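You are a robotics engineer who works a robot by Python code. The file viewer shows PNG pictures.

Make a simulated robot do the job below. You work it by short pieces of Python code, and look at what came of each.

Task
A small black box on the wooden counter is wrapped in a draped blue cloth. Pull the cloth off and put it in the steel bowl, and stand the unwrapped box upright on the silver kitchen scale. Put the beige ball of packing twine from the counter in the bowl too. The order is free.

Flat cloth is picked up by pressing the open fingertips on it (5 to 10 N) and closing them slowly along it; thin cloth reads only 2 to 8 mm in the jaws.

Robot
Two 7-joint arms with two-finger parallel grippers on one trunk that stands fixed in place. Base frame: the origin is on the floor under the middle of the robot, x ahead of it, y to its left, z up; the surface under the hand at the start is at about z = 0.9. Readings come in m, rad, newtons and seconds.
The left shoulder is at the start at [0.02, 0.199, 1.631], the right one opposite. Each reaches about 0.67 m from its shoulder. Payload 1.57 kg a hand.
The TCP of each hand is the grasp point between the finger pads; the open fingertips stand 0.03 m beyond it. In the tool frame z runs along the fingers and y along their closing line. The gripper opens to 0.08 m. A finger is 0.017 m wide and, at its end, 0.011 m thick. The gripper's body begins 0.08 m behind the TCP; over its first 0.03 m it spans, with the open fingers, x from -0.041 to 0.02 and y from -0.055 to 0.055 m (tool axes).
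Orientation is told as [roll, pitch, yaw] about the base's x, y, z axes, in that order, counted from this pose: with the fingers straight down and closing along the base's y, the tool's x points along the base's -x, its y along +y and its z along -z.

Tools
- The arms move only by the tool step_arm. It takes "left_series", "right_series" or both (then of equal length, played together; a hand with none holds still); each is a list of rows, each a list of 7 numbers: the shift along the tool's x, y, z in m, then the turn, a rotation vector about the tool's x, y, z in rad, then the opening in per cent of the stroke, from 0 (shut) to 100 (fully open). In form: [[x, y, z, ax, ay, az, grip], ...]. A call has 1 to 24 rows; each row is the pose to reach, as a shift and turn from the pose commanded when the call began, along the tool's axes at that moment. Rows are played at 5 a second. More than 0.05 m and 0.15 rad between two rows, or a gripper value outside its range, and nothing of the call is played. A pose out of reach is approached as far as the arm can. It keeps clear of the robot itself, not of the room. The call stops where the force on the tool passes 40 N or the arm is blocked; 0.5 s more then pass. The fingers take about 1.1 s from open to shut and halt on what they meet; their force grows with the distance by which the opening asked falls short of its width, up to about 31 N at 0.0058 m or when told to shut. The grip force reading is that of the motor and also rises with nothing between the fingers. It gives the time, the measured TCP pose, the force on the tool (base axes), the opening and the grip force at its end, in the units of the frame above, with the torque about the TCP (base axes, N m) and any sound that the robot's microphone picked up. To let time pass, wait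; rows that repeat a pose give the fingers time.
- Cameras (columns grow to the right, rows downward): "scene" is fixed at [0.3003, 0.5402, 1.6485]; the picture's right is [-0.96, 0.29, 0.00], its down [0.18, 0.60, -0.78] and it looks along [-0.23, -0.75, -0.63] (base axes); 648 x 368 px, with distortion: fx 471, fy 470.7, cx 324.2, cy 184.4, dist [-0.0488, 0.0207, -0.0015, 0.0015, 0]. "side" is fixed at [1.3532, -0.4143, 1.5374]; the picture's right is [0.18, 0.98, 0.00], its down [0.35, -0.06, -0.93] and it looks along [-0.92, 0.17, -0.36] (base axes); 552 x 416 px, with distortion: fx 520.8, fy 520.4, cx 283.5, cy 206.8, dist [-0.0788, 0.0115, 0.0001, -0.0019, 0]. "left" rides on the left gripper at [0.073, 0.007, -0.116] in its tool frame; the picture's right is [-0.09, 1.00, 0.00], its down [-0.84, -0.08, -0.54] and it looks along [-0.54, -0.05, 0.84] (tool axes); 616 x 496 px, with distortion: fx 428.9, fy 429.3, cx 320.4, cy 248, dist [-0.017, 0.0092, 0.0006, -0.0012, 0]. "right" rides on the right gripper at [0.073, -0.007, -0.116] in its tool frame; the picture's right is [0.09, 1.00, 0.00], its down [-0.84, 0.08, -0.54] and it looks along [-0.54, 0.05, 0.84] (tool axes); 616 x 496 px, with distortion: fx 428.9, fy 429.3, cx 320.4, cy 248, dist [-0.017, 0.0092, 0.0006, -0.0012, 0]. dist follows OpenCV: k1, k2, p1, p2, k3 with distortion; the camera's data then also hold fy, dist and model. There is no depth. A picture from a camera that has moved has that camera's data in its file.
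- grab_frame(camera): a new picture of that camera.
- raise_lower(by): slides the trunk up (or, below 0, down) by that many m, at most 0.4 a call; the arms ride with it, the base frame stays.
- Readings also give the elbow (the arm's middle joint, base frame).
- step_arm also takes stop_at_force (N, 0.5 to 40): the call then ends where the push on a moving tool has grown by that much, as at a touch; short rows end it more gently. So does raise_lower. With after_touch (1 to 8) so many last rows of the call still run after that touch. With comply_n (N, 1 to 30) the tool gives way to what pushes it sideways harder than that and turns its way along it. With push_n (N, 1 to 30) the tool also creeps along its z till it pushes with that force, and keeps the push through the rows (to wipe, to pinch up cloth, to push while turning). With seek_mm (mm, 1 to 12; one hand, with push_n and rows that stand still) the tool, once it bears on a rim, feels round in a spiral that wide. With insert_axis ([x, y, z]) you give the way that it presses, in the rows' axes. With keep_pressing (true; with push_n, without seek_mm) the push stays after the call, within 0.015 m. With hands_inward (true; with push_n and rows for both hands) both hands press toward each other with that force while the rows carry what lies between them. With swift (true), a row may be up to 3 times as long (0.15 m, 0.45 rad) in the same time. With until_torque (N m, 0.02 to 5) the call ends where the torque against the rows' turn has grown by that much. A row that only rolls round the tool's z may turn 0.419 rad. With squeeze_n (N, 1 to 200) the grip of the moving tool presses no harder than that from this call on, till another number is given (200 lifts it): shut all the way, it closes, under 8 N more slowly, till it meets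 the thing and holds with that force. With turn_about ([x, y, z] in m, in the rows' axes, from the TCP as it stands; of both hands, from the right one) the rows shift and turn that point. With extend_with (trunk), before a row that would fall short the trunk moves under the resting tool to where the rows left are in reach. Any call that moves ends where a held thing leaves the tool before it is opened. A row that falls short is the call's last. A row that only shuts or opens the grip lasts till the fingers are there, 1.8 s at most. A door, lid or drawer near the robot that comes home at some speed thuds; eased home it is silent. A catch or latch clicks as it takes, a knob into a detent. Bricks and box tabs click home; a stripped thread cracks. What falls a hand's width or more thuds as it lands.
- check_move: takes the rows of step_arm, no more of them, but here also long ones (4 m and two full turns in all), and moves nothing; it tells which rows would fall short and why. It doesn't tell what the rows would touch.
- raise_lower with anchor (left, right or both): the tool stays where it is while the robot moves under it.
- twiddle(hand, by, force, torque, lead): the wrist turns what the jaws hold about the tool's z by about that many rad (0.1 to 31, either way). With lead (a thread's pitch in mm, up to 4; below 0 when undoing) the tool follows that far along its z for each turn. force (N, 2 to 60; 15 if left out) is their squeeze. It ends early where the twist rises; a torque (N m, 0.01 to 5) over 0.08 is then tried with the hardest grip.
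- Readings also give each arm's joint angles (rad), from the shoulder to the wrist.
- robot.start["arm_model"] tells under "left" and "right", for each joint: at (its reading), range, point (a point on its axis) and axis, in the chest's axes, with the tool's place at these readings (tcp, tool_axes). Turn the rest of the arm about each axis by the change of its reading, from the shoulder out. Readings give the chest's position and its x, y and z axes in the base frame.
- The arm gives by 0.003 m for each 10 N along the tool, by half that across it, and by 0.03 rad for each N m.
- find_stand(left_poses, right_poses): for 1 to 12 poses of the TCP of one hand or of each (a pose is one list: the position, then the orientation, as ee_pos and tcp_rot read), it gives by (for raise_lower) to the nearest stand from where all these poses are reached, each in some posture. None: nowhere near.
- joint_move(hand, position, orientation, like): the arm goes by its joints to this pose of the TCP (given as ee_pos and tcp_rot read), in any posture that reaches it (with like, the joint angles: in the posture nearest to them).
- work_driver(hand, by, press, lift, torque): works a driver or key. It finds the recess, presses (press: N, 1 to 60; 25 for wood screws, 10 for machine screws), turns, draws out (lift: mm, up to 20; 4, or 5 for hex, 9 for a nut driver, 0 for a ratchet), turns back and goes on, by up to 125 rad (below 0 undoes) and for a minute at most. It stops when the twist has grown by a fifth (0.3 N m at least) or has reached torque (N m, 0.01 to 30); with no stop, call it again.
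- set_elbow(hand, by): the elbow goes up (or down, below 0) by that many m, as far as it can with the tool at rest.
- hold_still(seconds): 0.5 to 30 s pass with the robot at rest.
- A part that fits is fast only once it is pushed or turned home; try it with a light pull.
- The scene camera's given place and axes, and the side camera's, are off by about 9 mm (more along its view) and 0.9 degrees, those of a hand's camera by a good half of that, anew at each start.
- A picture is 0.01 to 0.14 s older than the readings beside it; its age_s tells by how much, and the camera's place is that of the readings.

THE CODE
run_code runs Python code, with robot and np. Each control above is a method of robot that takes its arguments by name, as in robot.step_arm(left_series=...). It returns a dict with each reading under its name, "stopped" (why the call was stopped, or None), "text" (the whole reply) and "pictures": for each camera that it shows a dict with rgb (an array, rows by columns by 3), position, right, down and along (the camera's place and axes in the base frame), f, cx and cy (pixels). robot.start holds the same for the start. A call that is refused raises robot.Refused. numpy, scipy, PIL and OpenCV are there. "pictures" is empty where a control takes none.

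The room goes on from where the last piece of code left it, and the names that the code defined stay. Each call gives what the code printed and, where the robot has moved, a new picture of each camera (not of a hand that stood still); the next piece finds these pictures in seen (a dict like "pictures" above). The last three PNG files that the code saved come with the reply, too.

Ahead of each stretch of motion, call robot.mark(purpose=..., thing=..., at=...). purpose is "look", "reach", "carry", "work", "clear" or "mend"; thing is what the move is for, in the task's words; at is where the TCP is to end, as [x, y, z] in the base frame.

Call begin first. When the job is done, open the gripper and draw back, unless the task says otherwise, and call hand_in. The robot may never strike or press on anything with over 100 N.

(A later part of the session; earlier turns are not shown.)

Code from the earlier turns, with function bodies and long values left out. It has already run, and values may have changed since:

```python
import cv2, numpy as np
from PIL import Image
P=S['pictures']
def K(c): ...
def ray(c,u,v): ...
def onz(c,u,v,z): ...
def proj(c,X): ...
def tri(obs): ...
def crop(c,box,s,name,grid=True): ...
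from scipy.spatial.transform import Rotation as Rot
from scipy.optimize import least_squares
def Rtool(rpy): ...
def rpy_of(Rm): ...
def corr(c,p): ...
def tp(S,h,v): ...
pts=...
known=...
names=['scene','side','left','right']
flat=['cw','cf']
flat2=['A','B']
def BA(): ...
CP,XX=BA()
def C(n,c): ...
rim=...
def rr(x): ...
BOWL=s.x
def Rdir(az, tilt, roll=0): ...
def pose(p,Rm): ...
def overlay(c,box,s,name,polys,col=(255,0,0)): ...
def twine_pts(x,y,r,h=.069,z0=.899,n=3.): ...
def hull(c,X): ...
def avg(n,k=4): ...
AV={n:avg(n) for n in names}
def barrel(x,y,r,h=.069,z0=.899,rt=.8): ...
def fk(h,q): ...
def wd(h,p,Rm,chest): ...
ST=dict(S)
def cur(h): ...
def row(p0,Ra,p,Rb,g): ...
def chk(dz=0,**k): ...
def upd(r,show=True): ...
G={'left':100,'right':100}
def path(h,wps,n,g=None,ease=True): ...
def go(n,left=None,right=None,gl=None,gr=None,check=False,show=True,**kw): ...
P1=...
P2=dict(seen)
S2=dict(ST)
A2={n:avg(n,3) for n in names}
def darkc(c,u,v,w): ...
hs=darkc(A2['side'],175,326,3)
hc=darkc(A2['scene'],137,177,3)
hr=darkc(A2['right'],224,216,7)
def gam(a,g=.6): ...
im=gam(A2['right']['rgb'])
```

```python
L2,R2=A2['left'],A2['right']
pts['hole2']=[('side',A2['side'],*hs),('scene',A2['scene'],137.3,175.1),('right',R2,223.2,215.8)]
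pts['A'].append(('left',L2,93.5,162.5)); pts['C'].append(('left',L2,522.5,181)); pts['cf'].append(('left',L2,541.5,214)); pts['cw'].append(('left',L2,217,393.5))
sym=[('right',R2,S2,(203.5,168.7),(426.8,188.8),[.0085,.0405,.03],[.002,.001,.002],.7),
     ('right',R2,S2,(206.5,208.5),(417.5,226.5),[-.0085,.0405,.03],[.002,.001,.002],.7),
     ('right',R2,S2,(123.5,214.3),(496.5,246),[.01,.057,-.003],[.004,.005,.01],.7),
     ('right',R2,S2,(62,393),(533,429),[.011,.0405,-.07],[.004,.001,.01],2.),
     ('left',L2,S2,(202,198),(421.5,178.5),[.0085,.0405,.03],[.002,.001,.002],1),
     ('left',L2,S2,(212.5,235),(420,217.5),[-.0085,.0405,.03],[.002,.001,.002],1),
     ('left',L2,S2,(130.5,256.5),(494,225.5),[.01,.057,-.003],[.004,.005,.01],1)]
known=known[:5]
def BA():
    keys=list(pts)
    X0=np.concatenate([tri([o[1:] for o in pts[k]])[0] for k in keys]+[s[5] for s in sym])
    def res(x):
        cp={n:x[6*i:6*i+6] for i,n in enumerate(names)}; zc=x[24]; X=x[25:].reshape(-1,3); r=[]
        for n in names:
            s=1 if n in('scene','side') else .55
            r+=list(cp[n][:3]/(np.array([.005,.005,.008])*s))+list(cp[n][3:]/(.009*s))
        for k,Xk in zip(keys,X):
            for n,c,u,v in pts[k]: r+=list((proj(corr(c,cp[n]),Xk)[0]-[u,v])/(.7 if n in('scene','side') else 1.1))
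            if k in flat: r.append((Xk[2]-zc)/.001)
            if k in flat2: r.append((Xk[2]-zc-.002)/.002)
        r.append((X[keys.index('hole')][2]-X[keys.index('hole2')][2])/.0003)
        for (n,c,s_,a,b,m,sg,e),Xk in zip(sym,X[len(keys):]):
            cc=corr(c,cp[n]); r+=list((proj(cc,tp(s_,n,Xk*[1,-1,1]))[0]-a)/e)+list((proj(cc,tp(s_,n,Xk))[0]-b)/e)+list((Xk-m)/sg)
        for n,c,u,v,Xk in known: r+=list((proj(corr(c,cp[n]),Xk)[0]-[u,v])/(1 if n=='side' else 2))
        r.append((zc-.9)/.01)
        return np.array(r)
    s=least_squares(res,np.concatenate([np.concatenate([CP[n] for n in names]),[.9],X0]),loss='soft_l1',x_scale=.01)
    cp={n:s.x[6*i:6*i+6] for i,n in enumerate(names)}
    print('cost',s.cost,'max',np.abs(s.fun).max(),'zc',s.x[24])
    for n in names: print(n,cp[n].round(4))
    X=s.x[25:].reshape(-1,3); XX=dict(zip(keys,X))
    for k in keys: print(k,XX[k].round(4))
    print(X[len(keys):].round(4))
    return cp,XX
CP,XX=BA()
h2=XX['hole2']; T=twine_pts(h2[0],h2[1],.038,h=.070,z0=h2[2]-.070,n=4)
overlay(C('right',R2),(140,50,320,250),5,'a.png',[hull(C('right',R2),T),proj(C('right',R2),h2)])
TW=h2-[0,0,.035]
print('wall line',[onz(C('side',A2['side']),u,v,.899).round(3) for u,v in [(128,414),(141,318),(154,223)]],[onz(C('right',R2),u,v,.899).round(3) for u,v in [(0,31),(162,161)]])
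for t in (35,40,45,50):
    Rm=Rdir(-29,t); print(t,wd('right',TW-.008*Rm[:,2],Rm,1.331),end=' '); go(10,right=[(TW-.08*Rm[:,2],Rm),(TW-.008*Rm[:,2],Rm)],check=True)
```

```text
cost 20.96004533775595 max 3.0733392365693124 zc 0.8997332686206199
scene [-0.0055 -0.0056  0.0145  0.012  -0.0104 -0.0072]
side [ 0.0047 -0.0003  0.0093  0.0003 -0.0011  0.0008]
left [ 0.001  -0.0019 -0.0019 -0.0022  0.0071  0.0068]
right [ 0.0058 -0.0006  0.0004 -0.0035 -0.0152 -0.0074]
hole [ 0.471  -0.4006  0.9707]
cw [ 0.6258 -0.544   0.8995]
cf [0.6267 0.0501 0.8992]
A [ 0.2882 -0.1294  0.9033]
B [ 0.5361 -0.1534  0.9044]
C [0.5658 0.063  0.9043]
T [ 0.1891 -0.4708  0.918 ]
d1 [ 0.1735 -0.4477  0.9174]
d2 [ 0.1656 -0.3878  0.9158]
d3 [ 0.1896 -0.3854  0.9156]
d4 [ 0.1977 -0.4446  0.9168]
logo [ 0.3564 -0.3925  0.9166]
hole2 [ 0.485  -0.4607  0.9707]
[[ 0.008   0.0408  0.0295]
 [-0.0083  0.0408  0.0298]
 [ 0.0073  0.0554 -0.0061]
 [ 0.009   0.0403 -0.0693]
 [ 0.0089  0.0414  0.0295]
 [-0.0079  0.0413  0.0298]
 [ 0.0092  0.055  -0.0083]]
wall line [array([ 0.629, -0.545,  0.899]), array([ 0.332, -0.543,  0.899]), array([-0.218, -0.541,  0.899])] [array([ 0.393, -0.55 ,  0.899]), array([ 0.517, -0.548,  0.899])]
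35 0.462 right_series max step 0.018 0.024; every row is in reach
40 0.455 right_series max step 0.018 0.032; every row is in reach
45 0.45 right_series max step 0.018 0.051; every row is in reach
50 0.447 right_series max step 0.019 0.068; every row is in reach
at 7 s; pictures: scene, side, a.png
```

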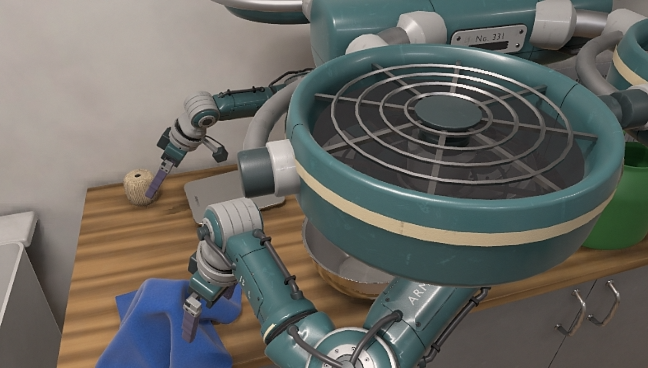

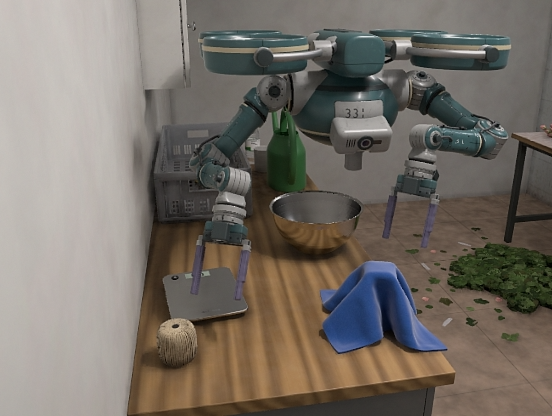

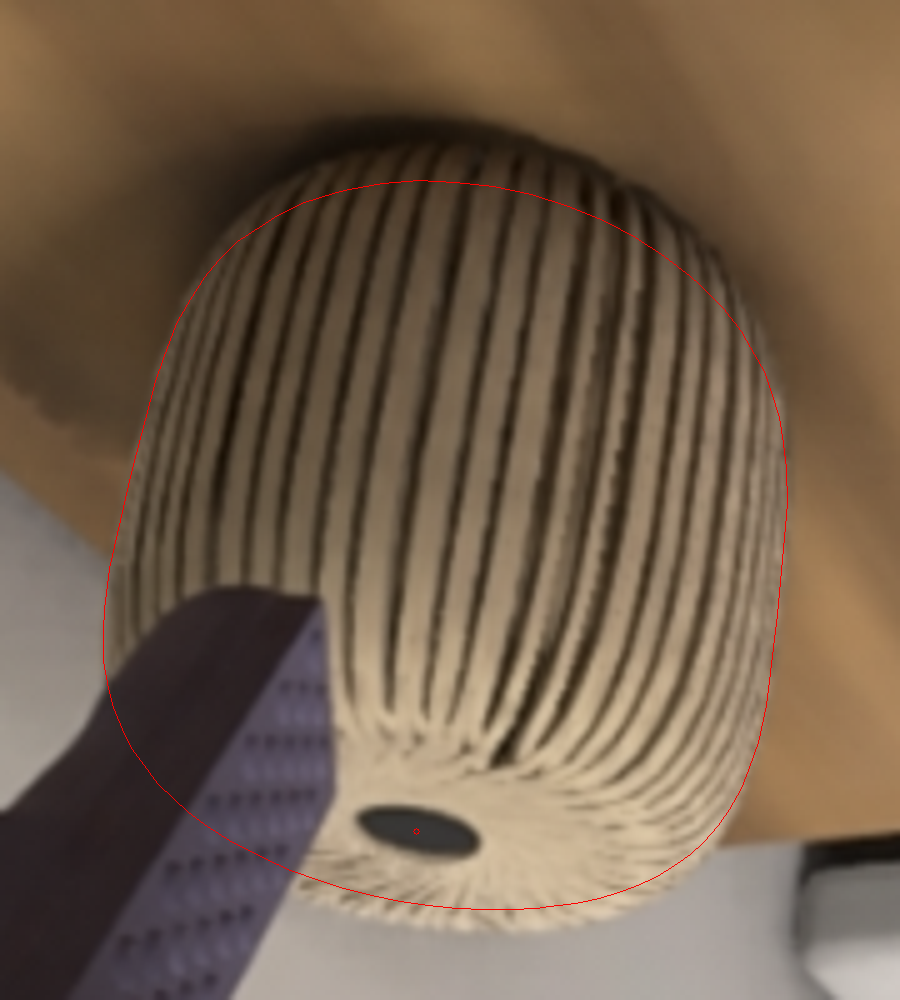

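```python
sc,sd,L,R=[C(n,AV[n]) for n in names]; Lc=C('left',L2)
def curve_match(c1,p1,c2,p2):
    p2=np.array(p2,float); t=np.linspace(0,len(p2)-1,200); q=np.c_[np.interp(t,range(len(p2)),p2[:,0]),np.interp(t,range(len(p2)),p2[:,1])]
    for u,v in p1:
        best=min((tri([(c1,u,v),(c2,*w)]) for w in q),key=lambda a:a[1][0]); print((u,v),best)
curve_match(sd,[(394,263),(400,270),(405,278),(410,290),(414,301),(416,312)],Lc,[(352,270),(352,255),(358,228),(370,200),(388,160),(410,100)])
print('box corners',[onz(Lc,u,v,1.02).round(3) for u,v in [(320,270),(258,296),(312,333),(388,302)]])
print([onz(L,u,v,1.02).round(3) for u,v in [(311,203),(364,209),(355,253),(307,247)]])
def boxlines(c,ctr,yaw,a,b,z0,z1):
    Rz=Rot.from_euler('z',yaw,degrees=True).as_matrix()
    cs=[Rz@[sx*a/2,sy*b/2,0]+[ctr[0],ctr[1],0] for sx,sy in [(-1,-1),(1,-1),(1,1),(-1,1)]]
    return [proj(c,[q+[0,0,z] for q in cs]) for z in (z0,z1)]+[proj(c,[q+[0,0,z0],q+[0,0,z1]]) for q in cs]
def fing(c,p,Rm,w):
    return [proj(c,[p+Rm@[x,s*w/2,z] for x,z in [(-.0085,.03),(.0085,.03),(.0085,-.02),(-.0085,-.02)]]) for s in (-1,0,1)]
gC=np.array([.376,.022,.985]); RC=Rdir(-50,20)
ims=[overlay(c,b,s,None,boxlines(c,(.423,-.033),-13,.05,.05,.9,1.018)+fing(c,gC,RC,.07)) for c,b,s in [(L,(240,100,420,280),3),(sd,(290,200,470,380),3),(sc,(80,188,260,368),3),(Lc,(190,70,460,340),2)]]
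Image.fromarray(np.vstack([np.hstack(ims[:2]),np.hstack(ims[2:])])).save('a.png')
```

```text
(394, 263) (array([0.4113, 0.0032, 1.0236]), [0.0016, 0.0016])
(400, 270) (array([0.4065, 0.019 , 1.0033]), [0.0, 0.0])
(405, 278) (array([0.4094, 0.0312, 0.9839]), [0.0, 0.0])
(410, 290) (array([0.4164, 0.0425, 0.9566]), [0.0001, 0.0001])
(414, 301) (array([0.4219, 0.0524, 0.9307]), [0.0001, 0.0001])
(416, 312) (array([0.4311, 0.0551, 0.9077]), [0.0003, 0.0003])
box corners [array([ 0.401, -0.009,  1.02 ]), array([ 0.389, -0.053,  1.02 ]), array([ 0.447, -0.073,  1.02 ]), array([ 0.459, -0.011,  1.02 ])]
[array([ 0.386, -0.061,  1.02 ]), array([ 0.399, -0.   ,  1.02 ]), array([ 0.46 , -0.014,  1.02 ]), array([ 0.445, -0.072,  1.02 ])]
at 7 s; pictures: a.png
```

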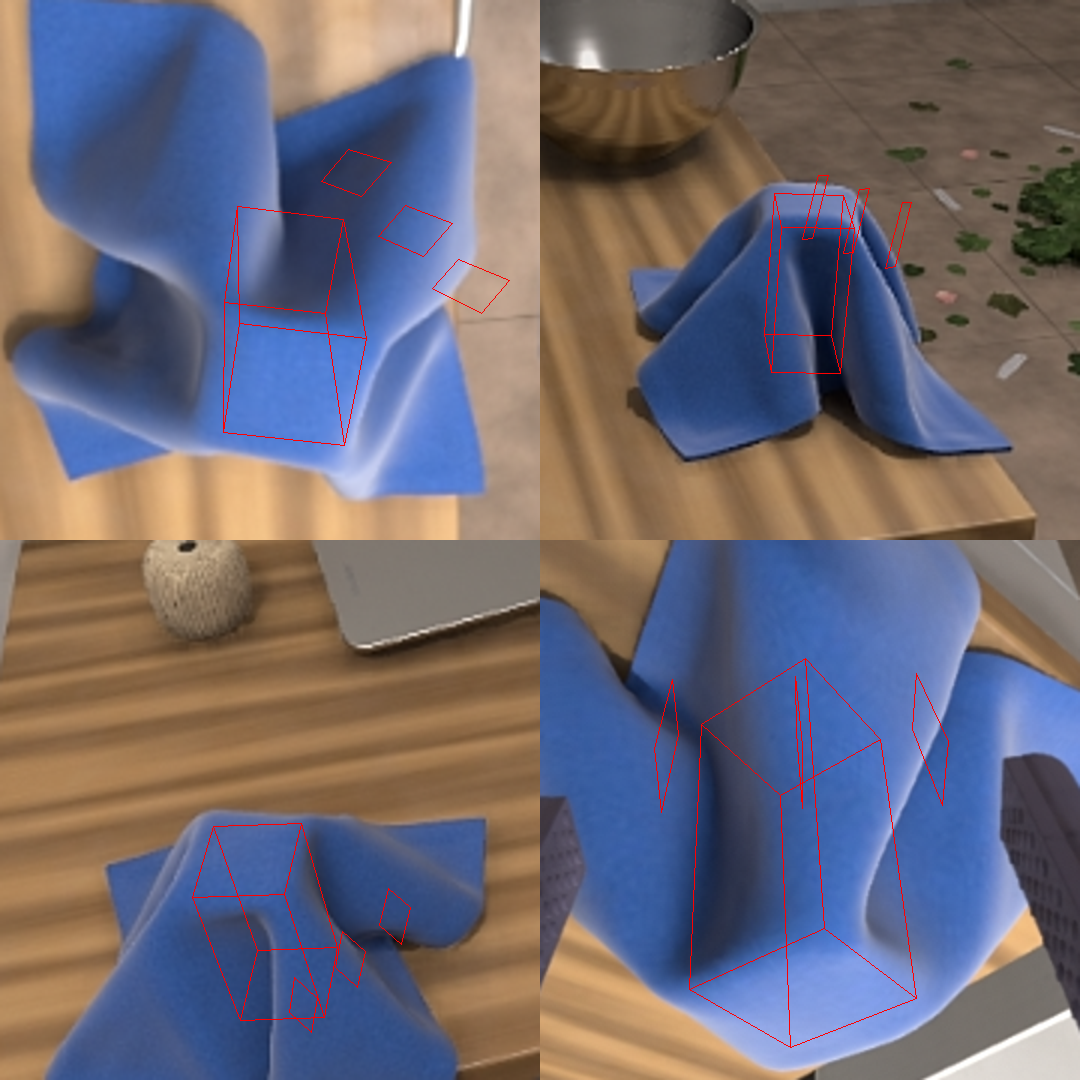

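```python
RC=Rdir(-65,11); gC=np.array([.392,.0228,.9915]); RT=Rdir(-29,44)
a=dict(left=[(gC-.062*RC[:,2]+[-.008,.003,0],Rdir(-61,13)),(gC-.03*RC[:,2],RC)],right=[(TW-.088*RT[:,2]+.008*RT[:,1],Rdir(-28,42.5)),(TW-.062*RT[:,2],RT)])
ok=go(12,left=a['left']+[(gC,RC),([.42,-.03,1.08],Rdir(-60,30))],right=a['right']+[(TW-.008*RT[:,2],RT)],check=True)
if ok:
    robot.mark(purpose='reach',thing='blue cloth (left hand) and ball of packing twine (right hand)',at=(TW-.008*RT[:,2]).tolist())
    r=go(8,**a)
```

```text
left_series max step 0.035 0.093; right_series max step 0.016 0.039; every row is in reach
t: 8.9
left_ee_pos: [0.3893, 0.0286, 1.0206]
left_tcp_rot: [-0.004, -0.193, -1.131]
left_contact_force: [0.8, -0.4, 0.1]
left_torque: [0.0, 0.04, -0.03]
left_grip_width: 0.0798
left_grasp_force: 0.1
left_joint angles: [1.129, 0.286, -1.332, 1.356, 1.162, -1.388, -0.119]
left_elbow: [0.2357, 0.2409, 1.2354]
right_ee_pos: [0.449, -0.4397, 0.9789]
right_tcp_rot: [0.003, -0.767, -0.505]
right_contact_force: [0.9, 0.5, -0.3]
right_torque: [0.01, 0.0, -0.04]
right_grip_width: 0.0801
right_grasp_force: 0.0
right_joint angles: [0.321, 0.728, -0.272, 1.281, 0.305, -0.852, 0.698]
right_elbow: [0.102, -0.3524, 1.1632]
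left joints allow a turn about the tool's z of: [2.967, -3.665]
right joints allow a turn about the tool's z of: [5.061, -5.061]
trunk travel left (down, up): [-0.706, 0.534]
chest position: [0.0007, -0.0007, 1.3314]
chest axes: [[1.0, 0.0, -0.0001], [0.0, 1.0, 0.0], [0.0001, 0.0, 1.0]]
at 9 s; pictures: scene, right, left, side
```

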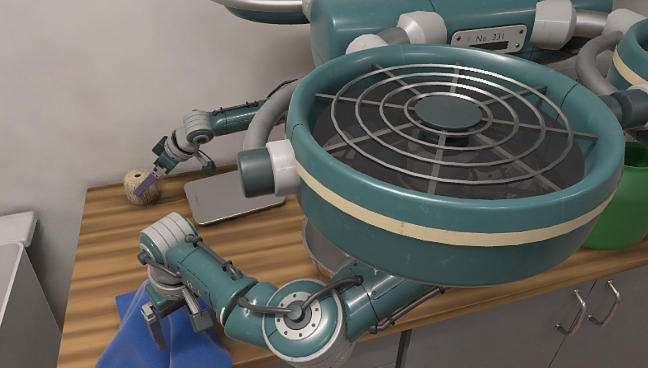

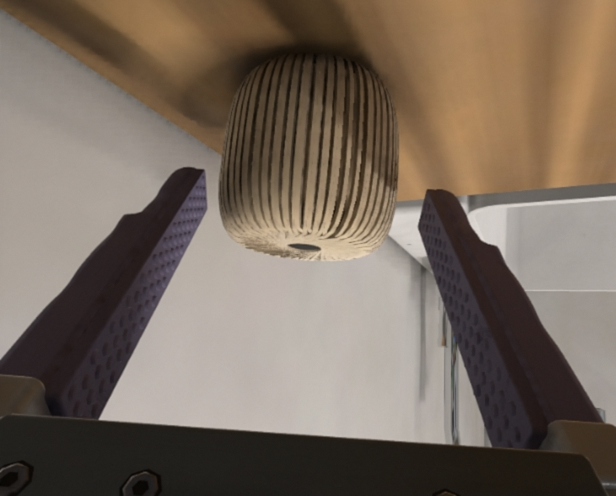

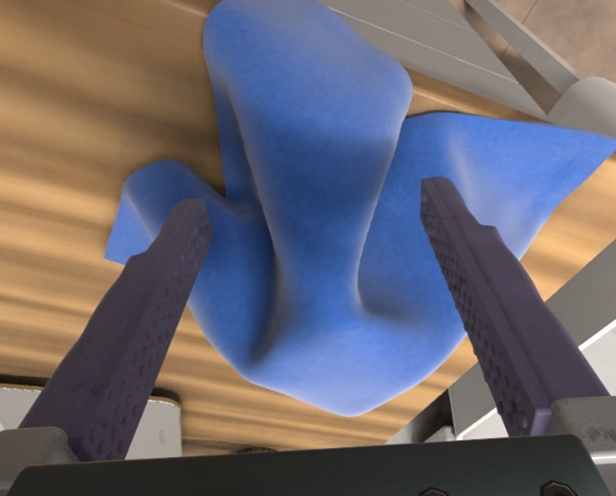

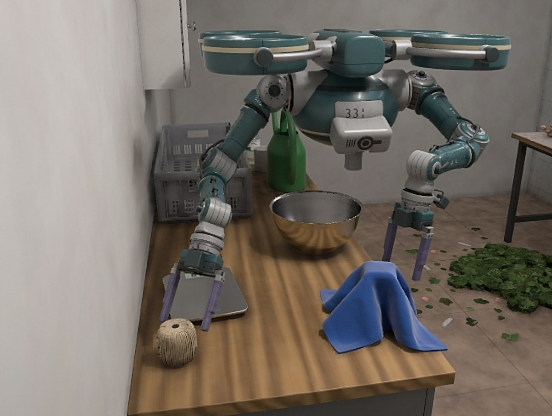

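```python
P3=dict(seen);S3=dict(ST)
c=C('right',P3['right']); p,Rm=cur('right')
print('twine in tool',Rm.T@(TW-p))
T=twine_pts(TW[0],TW[1],.038,h=.075,z0=.898,n=4)
fl=[proj(c,[p+Rm@[x,s*.04,z] for x,z in [(-.0085,.03),(-.0085,.084),(.0085,.084),(.0085,.03)]]) for s in (-1,1)]
overlay(c,(190,30,450,280),4,'a.png',[hull(c,T),proj(c,XX['hole2'])]+fl)
c=C('left',P3['left'])
overlay(c,(100,0,560,430),2,'b.png',boxlines(c,(.423,-.033),-13,.05,.05,.9,1.018)+fing(c,gC,RC,.08))
```

```text
twine in tool [-9.41250311e-06 -1.15251408e-03  6.00080516e-02]
at 9 s; pictures: a.png, b.png
```

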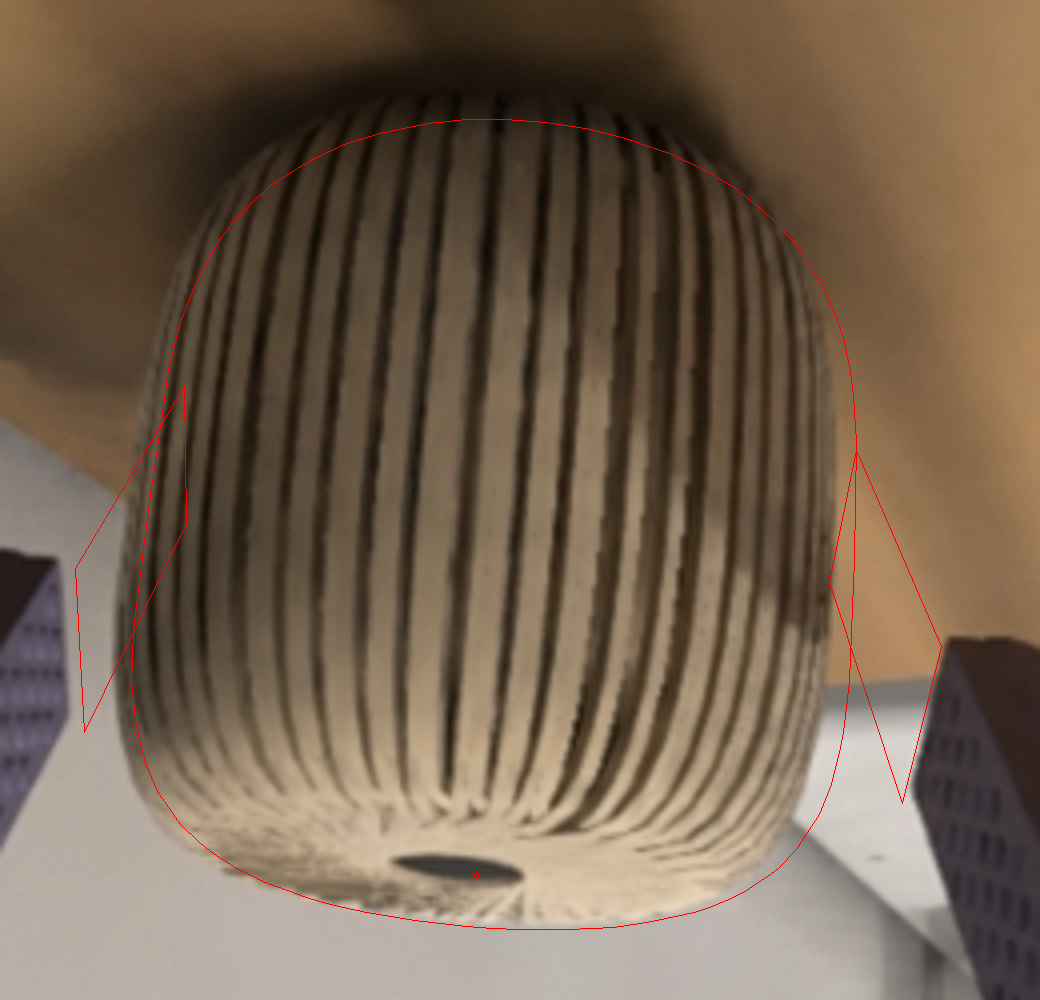

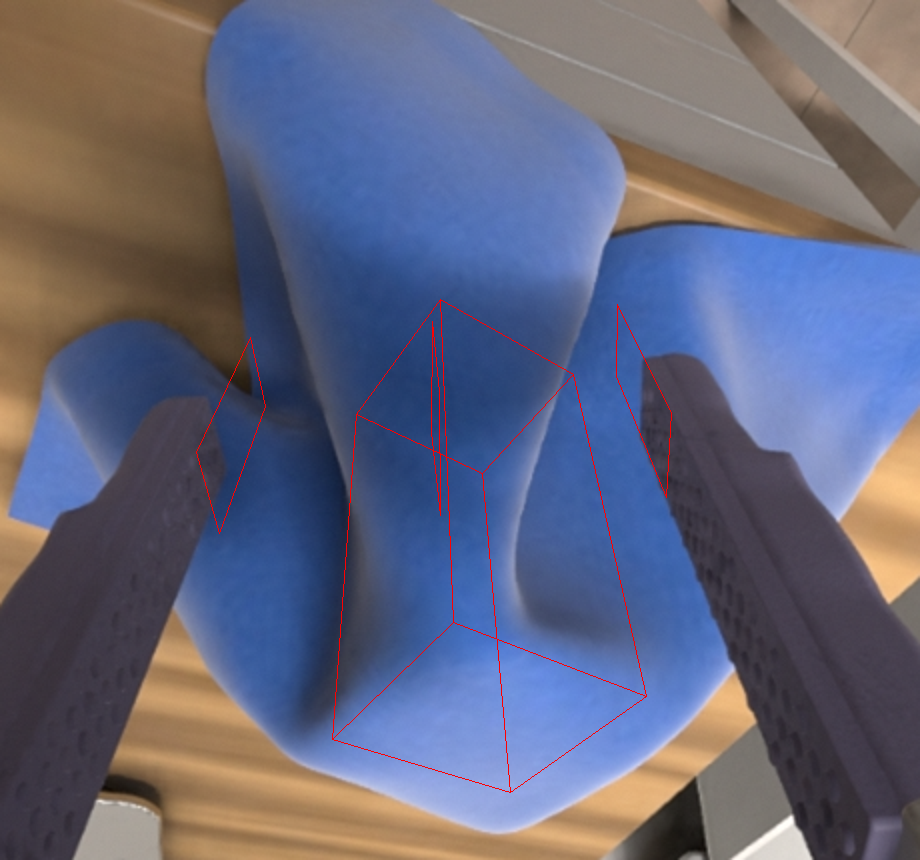

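```python
p,Rm=cur('right')
rs=[[0,y,z,0,0,0,100] for y,z in [(-.002,.003),(-.0026,.009),(-.0026,.019),(-.0026,.031),(-.0026,.043),(-.0026,.052)]]
ls=path('left',[(gC,RC)],6)
r=upd(robot.step_arm(left_series=ls,right_series=rs,stop_at_force=6))
```

```text
t: 11.6
left_ee_pos: [0.391, 0.0244, 0.992]
left_tcp_rot: [-0.001, -0.186, -1.142]
left_contact_force: [-0.1, -0.6, -0.7]
left_torque: [0.0, 0.01, 0.02]
left_grip_width: 0.0798
left_grasp_force: 0.0
left_joint angles: [1.086, 0.232, -1.356, 1.248, 1.124, -1.323, -0.166]
left_elbow: [0.2342, 0.231, 1.2254]
right_ee_pos: [0.4784, -0.4613, 0.9427]
right_tcp_rot: [0.0, -0.767, -0.506]
right_contact_force: [0.4, 0.3, -0.1]
right_torque: [-0.01, 0.01, -0.01]
right_grip_width: 0.0801
right_grasp_force: 0.0
right_joint angles: [0.595, 0.588, -0.361, 0.707, 0.374, -0.553, 0.482]
right_elbow: [0.1521, -0.3228, 1.1778]
left joints allow a turn about the tool's z of: [2.793, -3.665]
right joints allow a turn about the tool's z of: [4.712, -5.061]
trunk travel left (down, up): [-0.706, 0.534]
chest position: [0.0007, -0.0007, 1.3314]
chest axes: [[1.0, 0.0, 0.0], [0.0, 1.0, 0.0], [0.0, 0.0, 1.0]]
at 12 s; pictures: scene, right, left, side
```

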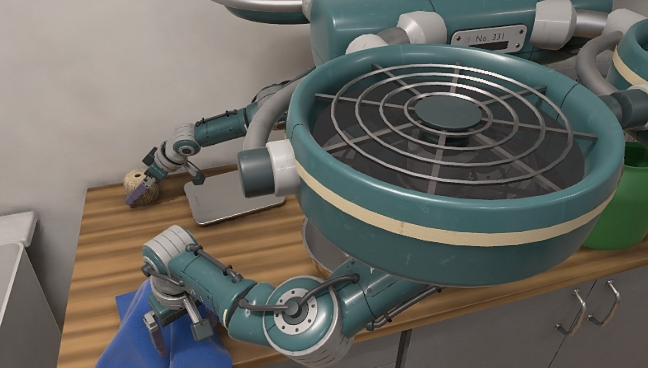

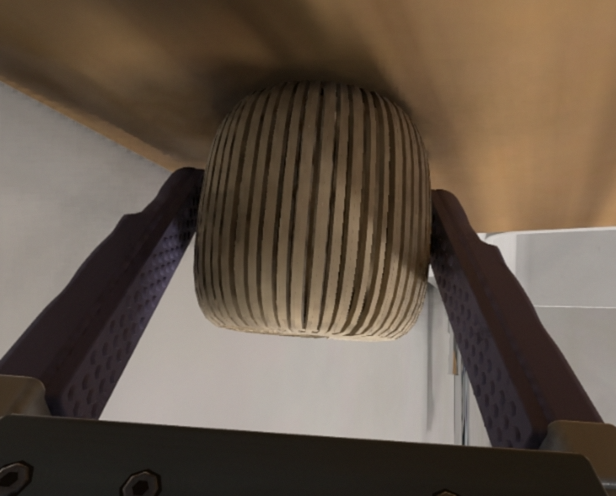

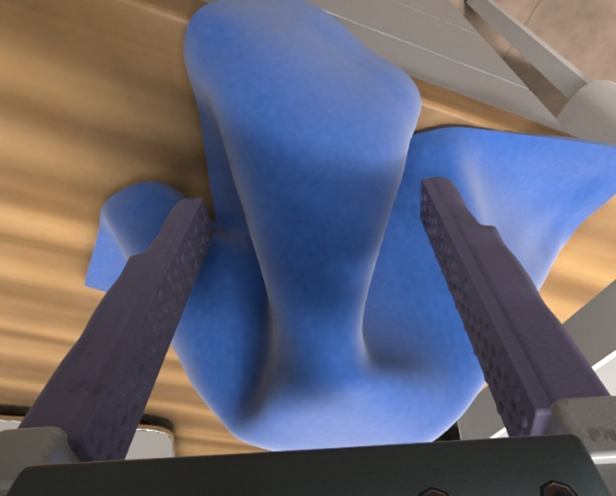

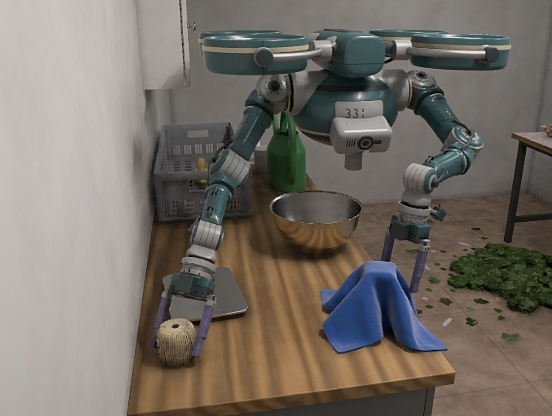

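```python
gs=[80,60,42,26,12,0]
r=upd(robot.step_arm(left_series=[[0]*6+[g] for g in gs],right_series=[[0]*6+[g] for g in gs],squeeze_n=22))
G['left']=G['right']=0
```

```text
t: 16.0
left_ee_pos: [0.3908, 0.0242, 0.992]
left_tcp_rot: [-0.001, -0.186, -1.142]
left_contact_force: [0.3, 0.5, 0.1]
left_mean force: [-0.01, -0.02, -0.11]
left_torque: [0.04, 0.01, -0.04]
left_grip_width: 0.0052
left_grasp_force: 19.3
left_joint angles: [1.086, 0.232, -1.356, 1.248, 1.124, -1.323, -0.166]
left_elbow: [0.2342, 0.231, 1.2254]
right_ee_pos: [0.4782, -0.4595, 0.9422]
right_tcp_rot: [0.003, -0.767, -0.511]
right_contact_force: [-0.1, -0.9, 1.0]
right_mean force: [-0.05, 0.0, 0.15]
right_torque: [0.02, -0.03, -0.01]
right_grip_width: 0.0716
right_grasp_force: 19.0
right_joint angles: [0.597, 0.586, -0.358, 0.705, 0.365, -0.557, 0.492]
right_elbow: [0.1521, -0.3228, 1.1778]
left joints allow a turn about the tool's z of: [2.793, -3.665]
right joints allow a turn about the tool's z of: [4.712, -5.061]
trunk travel left (down, up): [-0.706, 0.534]
chest position: [0.0007, -0.0007, 1.3314]
chest axes: [[1.0, 0.0, 0.0], [0.0, 1.0, 0.0], [0.0, 0.0, 1.0]]
at 16 s; pictures: scene, right, left, side
```

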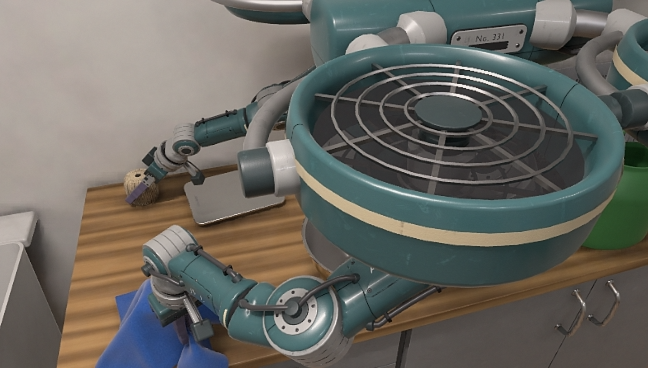

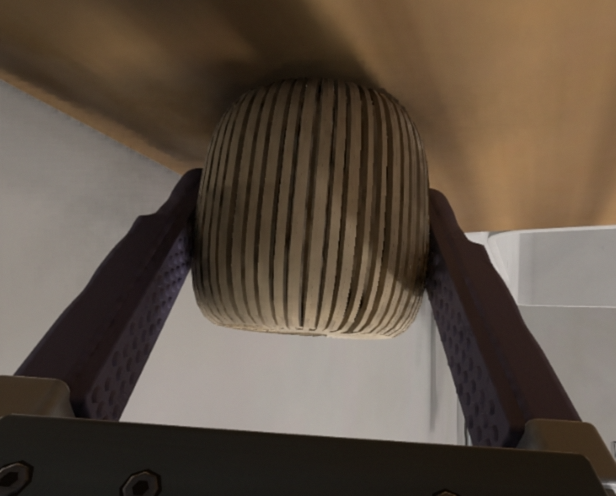

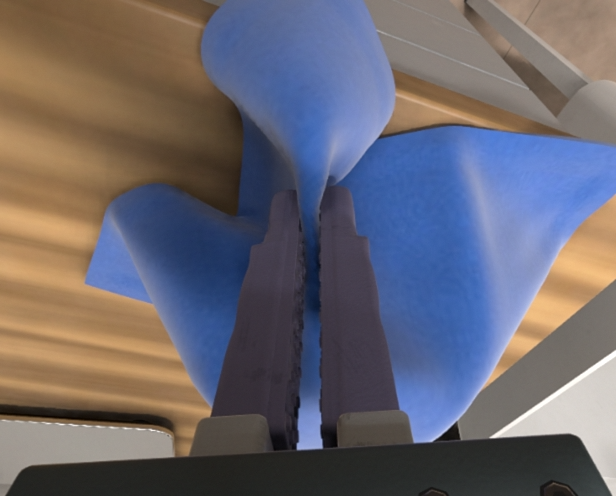

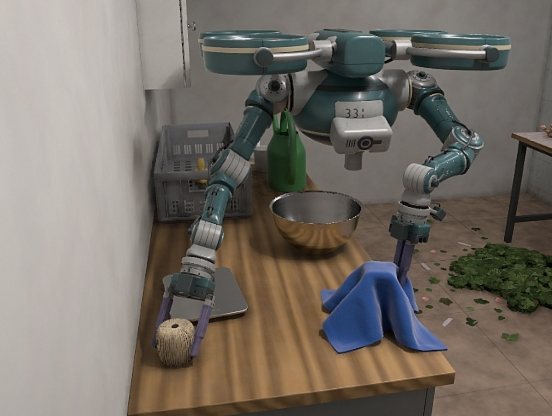

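```python
a=dict(left=[([.389,.027,1.04],Rdir(-64,16)),([.400,.003,1.09],Rdir(-60,26)),([.416,-.024,1.125],Rdir(-56,34))],right=[([.471,-.453,.985],Rdir(-29,44)),([.42,-.41,1.03],Rdir(-24,44))])
if go(14,check=True,**a):
    robot.mark(purpose='work',thing='blue cloth (pull it off the box), lifting the ball of twine too',at=[.416,-.024,1.40])
    r=go(14,**a)
```

```text
left_series max step 0.015 0.049; right_series max step 0.012 0.013; every row is in reach
t: 21.6
left_ee_pos: [0.418, -0.0226, 1.1252]
left_tcp_rot: [0.004, -0.594, -0.977]
left_contact_force: [0.0, 0.0, -0.6]
left_torque: [0.03, 0.03, -0.07]
left_grip_width: 0.0052
left_grasp_force: 19.5
left_joint angles: [1.173, 0.353, -1.162, 1.616, 1.1, -1.248, 0.166]
left_elbow: [0.2388, 0.2588, 1.2508]
right_ee_pos: [0.4205, -0.4113, 1.0303]
right_tcp_rot: [-0.001, -0.766, -0.42]
right_contact_force: [0.1, -1.2, -1.1]
right_torque: [0.02, 0.0, 0.01]
right_grip_width: 0.0716
right_grasp_force: 18.2
right_joint angles: [0.133, 0.874, -0.176, 1.702, 0.389, -1.047, 0.75]
right_elbow: [0.0646, -0.3775, 1.1816]
left joints allow a turn about the tool's z of: [3.316, -3.491]
right joints allow a turn about the tool's z of: [4.887, -4.363]
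trunk travel left (down, up): [-0.706, 0.534]
chest position: [0.0006, -0.0006, 1.3318]
chest axes: [[1.0, 0.0, -0.0001], [0.0, 1.0, 0.0001], [0.0001, -0.0001, 1.0]]
at 22 s; pictures: scene, right, left, side
```

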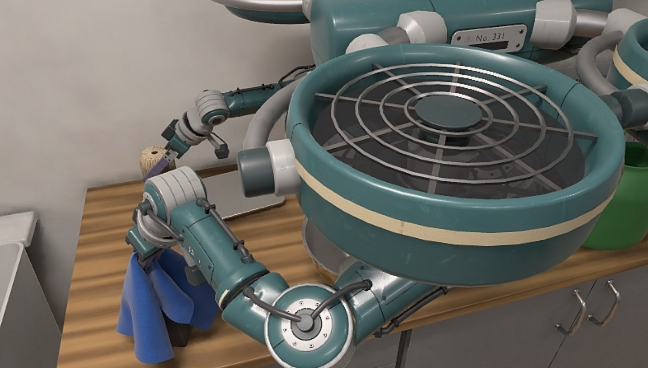

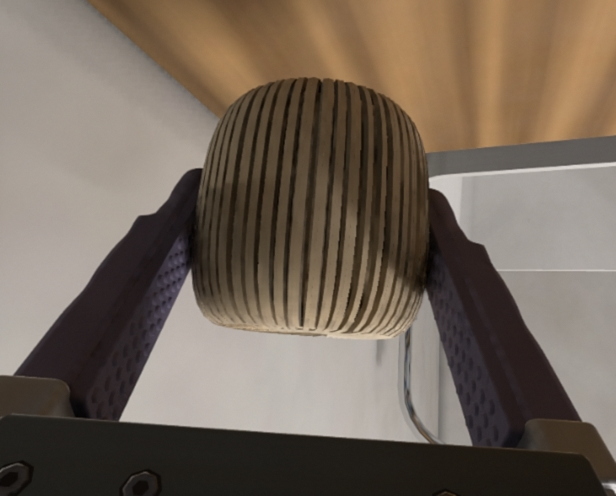

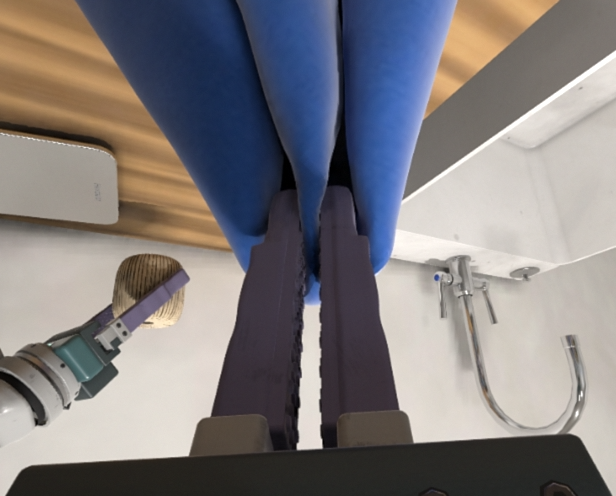

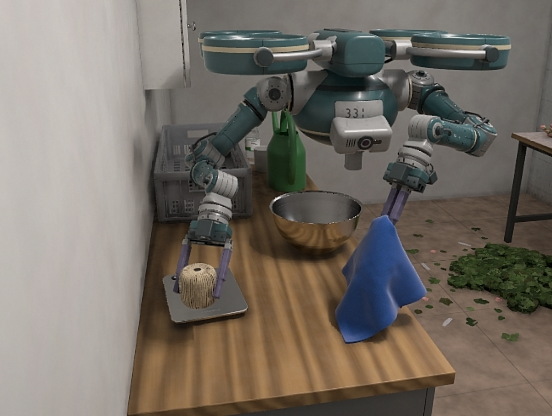

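```python
r=upd(robot.raise_lower(by=.35))
```

```text
t: 27.3
left_ee_pos: [0.4174, -0.0226, 1.4753]
left_tcp_rot: [0.003, -0.593, -0.976]
left_contact_force: [0.5, 0.2, -1.0]
left_torque: [-0.01, -0.03, -0.06]
left_grip_width: 0.0052
left_grasp_force: 19.8
left_joint angles: [1.178, 0.354, -1.166, 1.616, 1.105, -1.244, 0.164]
left_elbow: [0.2386, 0.2572, 1.6026]
right_ee_pos: [0.4188, -0.4114, 1.3789]
right_tcp_rot: [-0.001, -0.766, -0.42]
right_contact_force: [-0.7, -0.3, -1.0]
right_torque: [-0.02, 0.0, -0.03]
right_grip_width: 0.0716
right_grasp_force: 18.3
right_joint angles: [0.138, 0.892, -0.197, 1.705, 0.394, -1.044, 0.773]
right_elbow: [0.0663, -0.3815, 1.533]
trunk travel left (down, up): [-1.056, 0.184]
chest position: [-0.001, -0.0001, 1.681]
chest axes: [[1.0, 0.0, -0.0001], [0.0, 1.0, 0.0001], [0.0001, -0.0001, 1.0]]
at 27 s; pictures: scene, right, left, side
```

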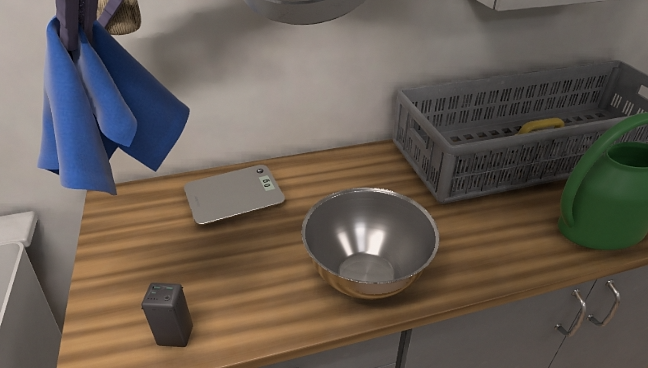

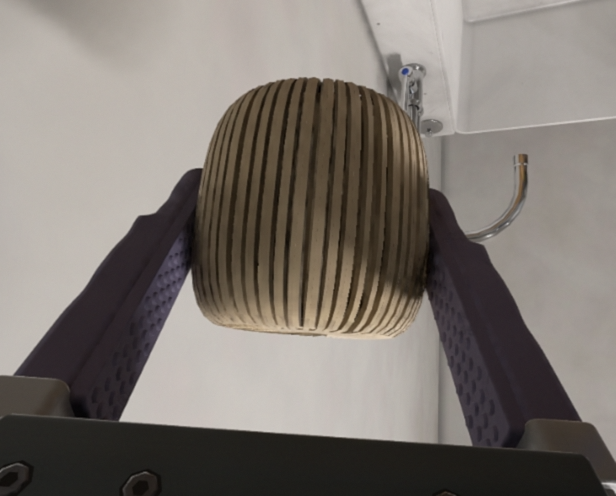

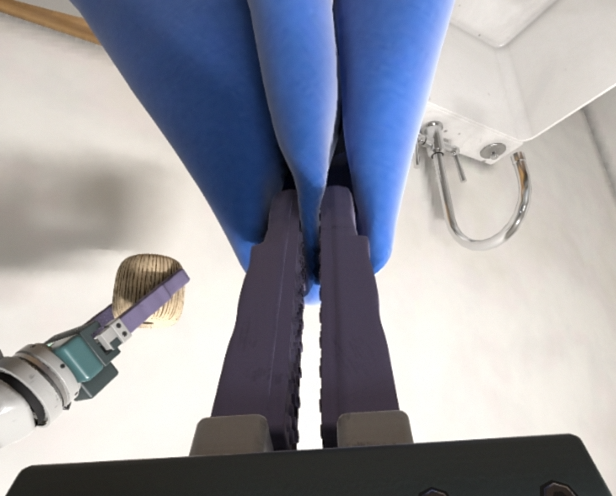

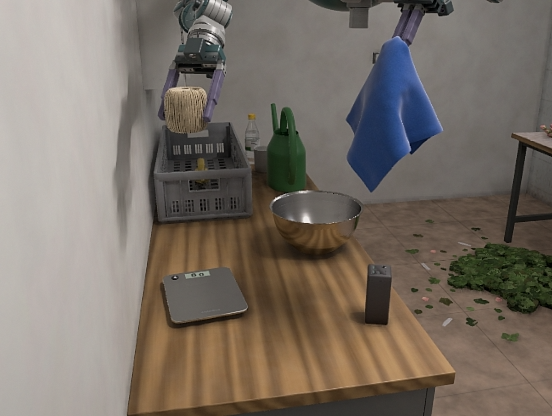

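```python
P4={n:avg(n,3) for n in ('scene','side')}; S4=dict(ST)
crop(P4['scene'],(20,0,220,210),4,'a.png');crop(P4['side'],(320,10,470,210),4,'b.png')
Image.fromarray(np.hstack([gam(overlay(P4['scene'],(130,275,210,355),8,None,[])),gam(overlay(P4['side'],(350,255,410,335),8,None,[]))])).save('c.png')
```

```text
at 28 s; pictures: a.png, b.png, c.png
```

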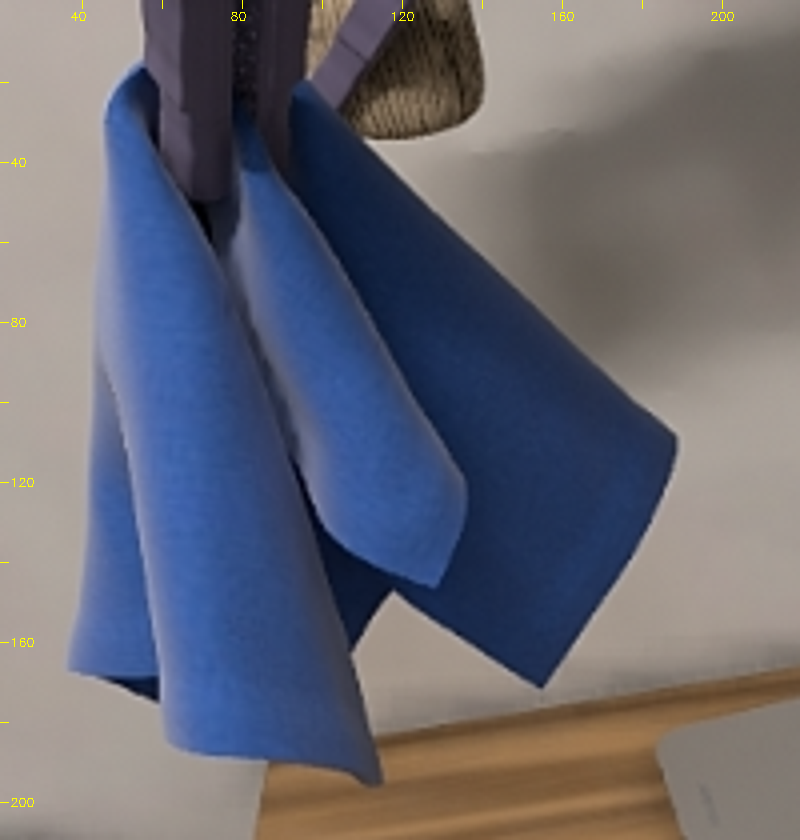

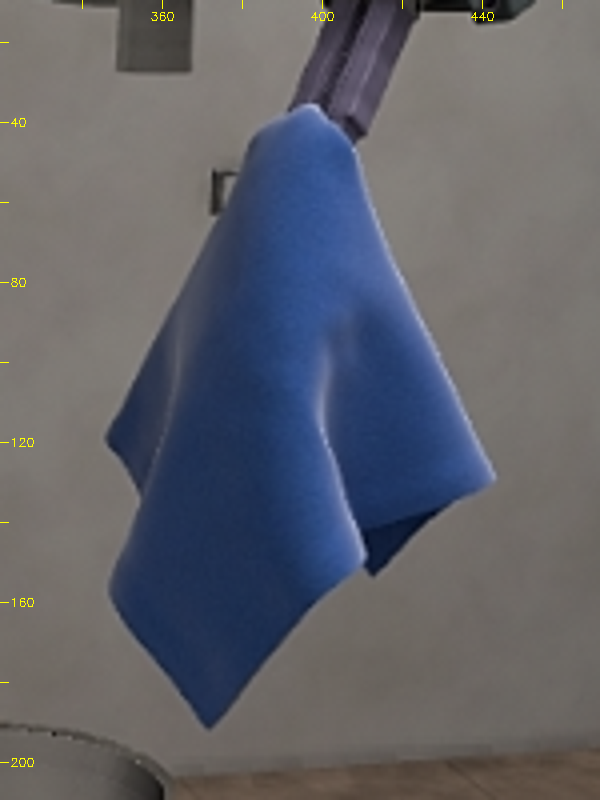

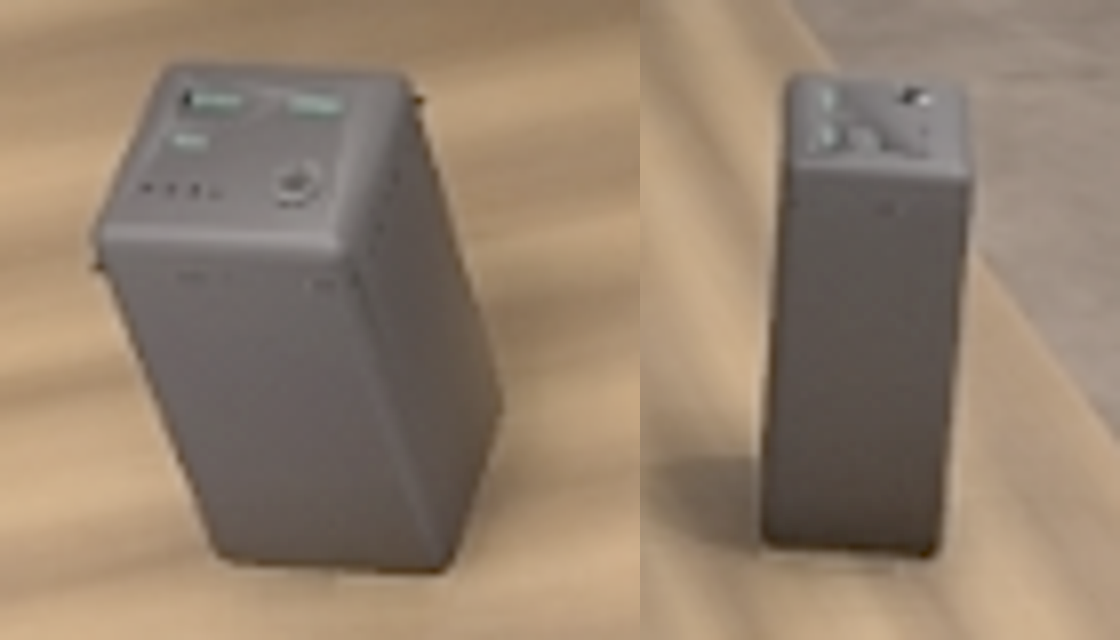

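```python
sc,sd=C('scene',P4['scene']),C('side',P4['side']); R=C('right',AV['right']); p,Rm=cur('left')
for a_,b_ in [((443,129),(62,186)),((413,154),(115,196)),((346,119),(189,110)),((411,150),(37,166))]:
    X,e=tri([(sd,*a_),(sc,*b_)]); print((X-p).round(3),e)
for uv in [(372,192),(347,157)]:
    o,d=ray(sd,*uv); print(uv,[(o+d*(x-o[0])/d[0]-p).round(3) for x in (.44,.48,.51)])
rim=[(sc,rim[0][1]),(sd,rim[1][1]),(R,rim[2][1])]
s=least_squares(rr,BOWL); BOWL=s.x; print('bowl',BOWL.round(4))
for az,t in ((-100,40),(-115,35),(-115,45),(-130,35)):
    print(az,t,end=' ')
    go(20,check=True,left=[([.25,-.045,1.385],Rdir((az-56)/2,(t+34)/2)),([.08,-.05,1.325],Rdir(az+5,t)),([.048,-.047,1.30],Rdir(az,t)),([.048,-.047,1.13],Rdir(az,t-10))])
```

```text
[ 0.051  0.076 -0.15 ] [0.0014, 0.0014]
[ 0.012  0.037 -0.206] [0.0, 0.0]
[-0.096 -0.068 -0.156] [0.0006, 0.0006]
[ 0.1   -0.008 -0.173] [0.0001, 0.0001]
(372, 192) [array([ 0.023, -0.047, -0.275]), array([ 0.063, -0.062, -0.261]), array([ 0.093, -0.073, -0.249])]
(347, 157) [array([ 0.023, -0.1  , -0.202]), array([ 0.063, -0.113, -0.191]), array([ 0.093, -0.122, -0.182])]
bowl [ 0.0371 -0.0787  1.0229  0.1304]
-100 40 left_series max step 0.041 0.082; left hand would fall short: row 9, 10, 11, 12, 13, 14 (row 9: the arm would meet the robot's body; short by 0.017 m and 0.035 rad; another posture of the arm reaches the last pose; with extend_with the robot looks for a place from which the rows are in reach)
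-115 35 left_series max step 0.041 0.097; left hand would fall short: row 10, 11, 12, 13, 14 (row 10: the arm would meet the robot's body; short by 0.037 m and 0.087 rad; another posture of the arm reaches the last pose; with extend_with the robot looks for a place from which the rows are in reach)
-115 45 left_series max step 0.041 0.099; every row is in reach
-130 35 left_series max step 0.043 0.128; left hand would fall short: row 13 (row 13: the arm would meet the robot's body; short by 0.036 m and 0.087 rad; another posture of the arm reaches the last pose; with extend_with the robot looks for a place from which the rows are in reach)
at 28 s; pictures: scene, side
```

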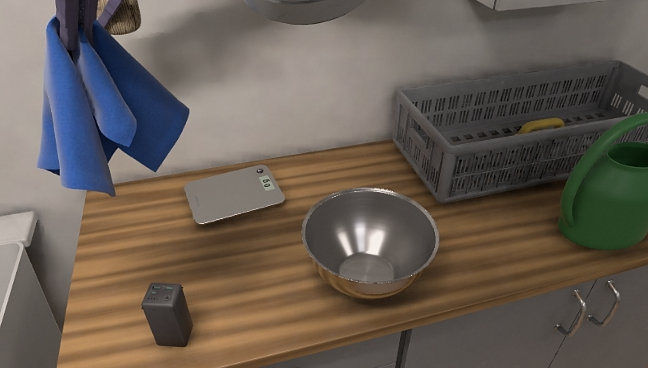

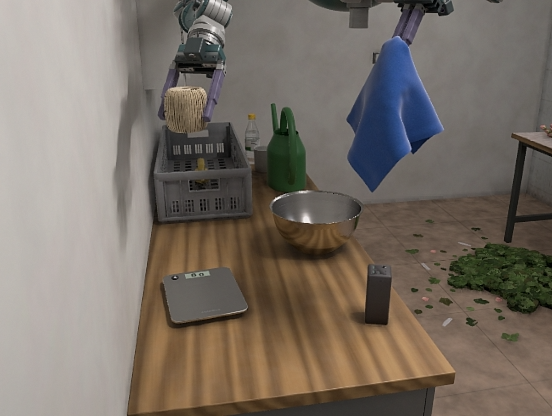

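```python
az,t=-115,45
a=dict(left=[([.25,-.045,1.385],Rdir((az-56)/2,(t+34)/2)),([.095,-.06,1.325],Rdir(az+5,t)),([.062,-.063,1.29],Rdir(az,t)),([.057,-.064,1.22],Rdir(az,38))],right=[([.31,-.34,1.29],Rdir(-12,44))])
if go(24,check=True,**a):
    robot.mark(purpose='carry',thing='blue cloth to the steel bowl',at=[.05,-.07,1.02])
    r=go(24,**a)
```

```text
left_series max step 0.029 0.073; right_series max step 0.009 0.012; every row is in reach
t: 32.9
left_ee_pos: [0.0579, -0.0655, 1.2188]
left_tcp_rot: [0.001, -0.668, -2.01]
left_contact_force: [0.1, -0.3, 0.1]
left_torque: [0.01, 0.01, 0.05]
left_grip_width: 0.0052
left_grasp_force: 19.3
left_joint angles: [0.464, 0.351, -1.777, 1.693, 0.749, -0.672, -0.555]
left_elbow: [0.1214, 0.2547, 1.4657]
right_ee_pos: [0.3107, -0.341, 1.2902]
right_tcp_rot: [-0.003, -0.77, -0.204]
right_contact_force: [-0.5, 0.6, -1.4]
right_torque: [0.0, 0.02, 0.01]
right_grip_width: 0.0716
right_grasp_force: 18.6
right_joint angles: [-0.463, 0.787, -0.112, 1.941, 0.049, -0.719, 0.887]
right_elbow: [-0.0317, -0.3654, 1.5158]
left joints allow a turn about the tool's z of: [4.014, -4.363]
right joints allow a turn about the tool's z of: [2.793, -4.887]
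trunk travel left (down, up): [-1.056, 0.184]
chest position: [-0.001, -0.0001, 1.6814]
chest axes: [[1.0, 0.0, -0.0001], [0.0, 1.0, 0.0001], [0.0001, -0.0001, 1.0]]
at 33 s; pictures: scene, right, left, side
```

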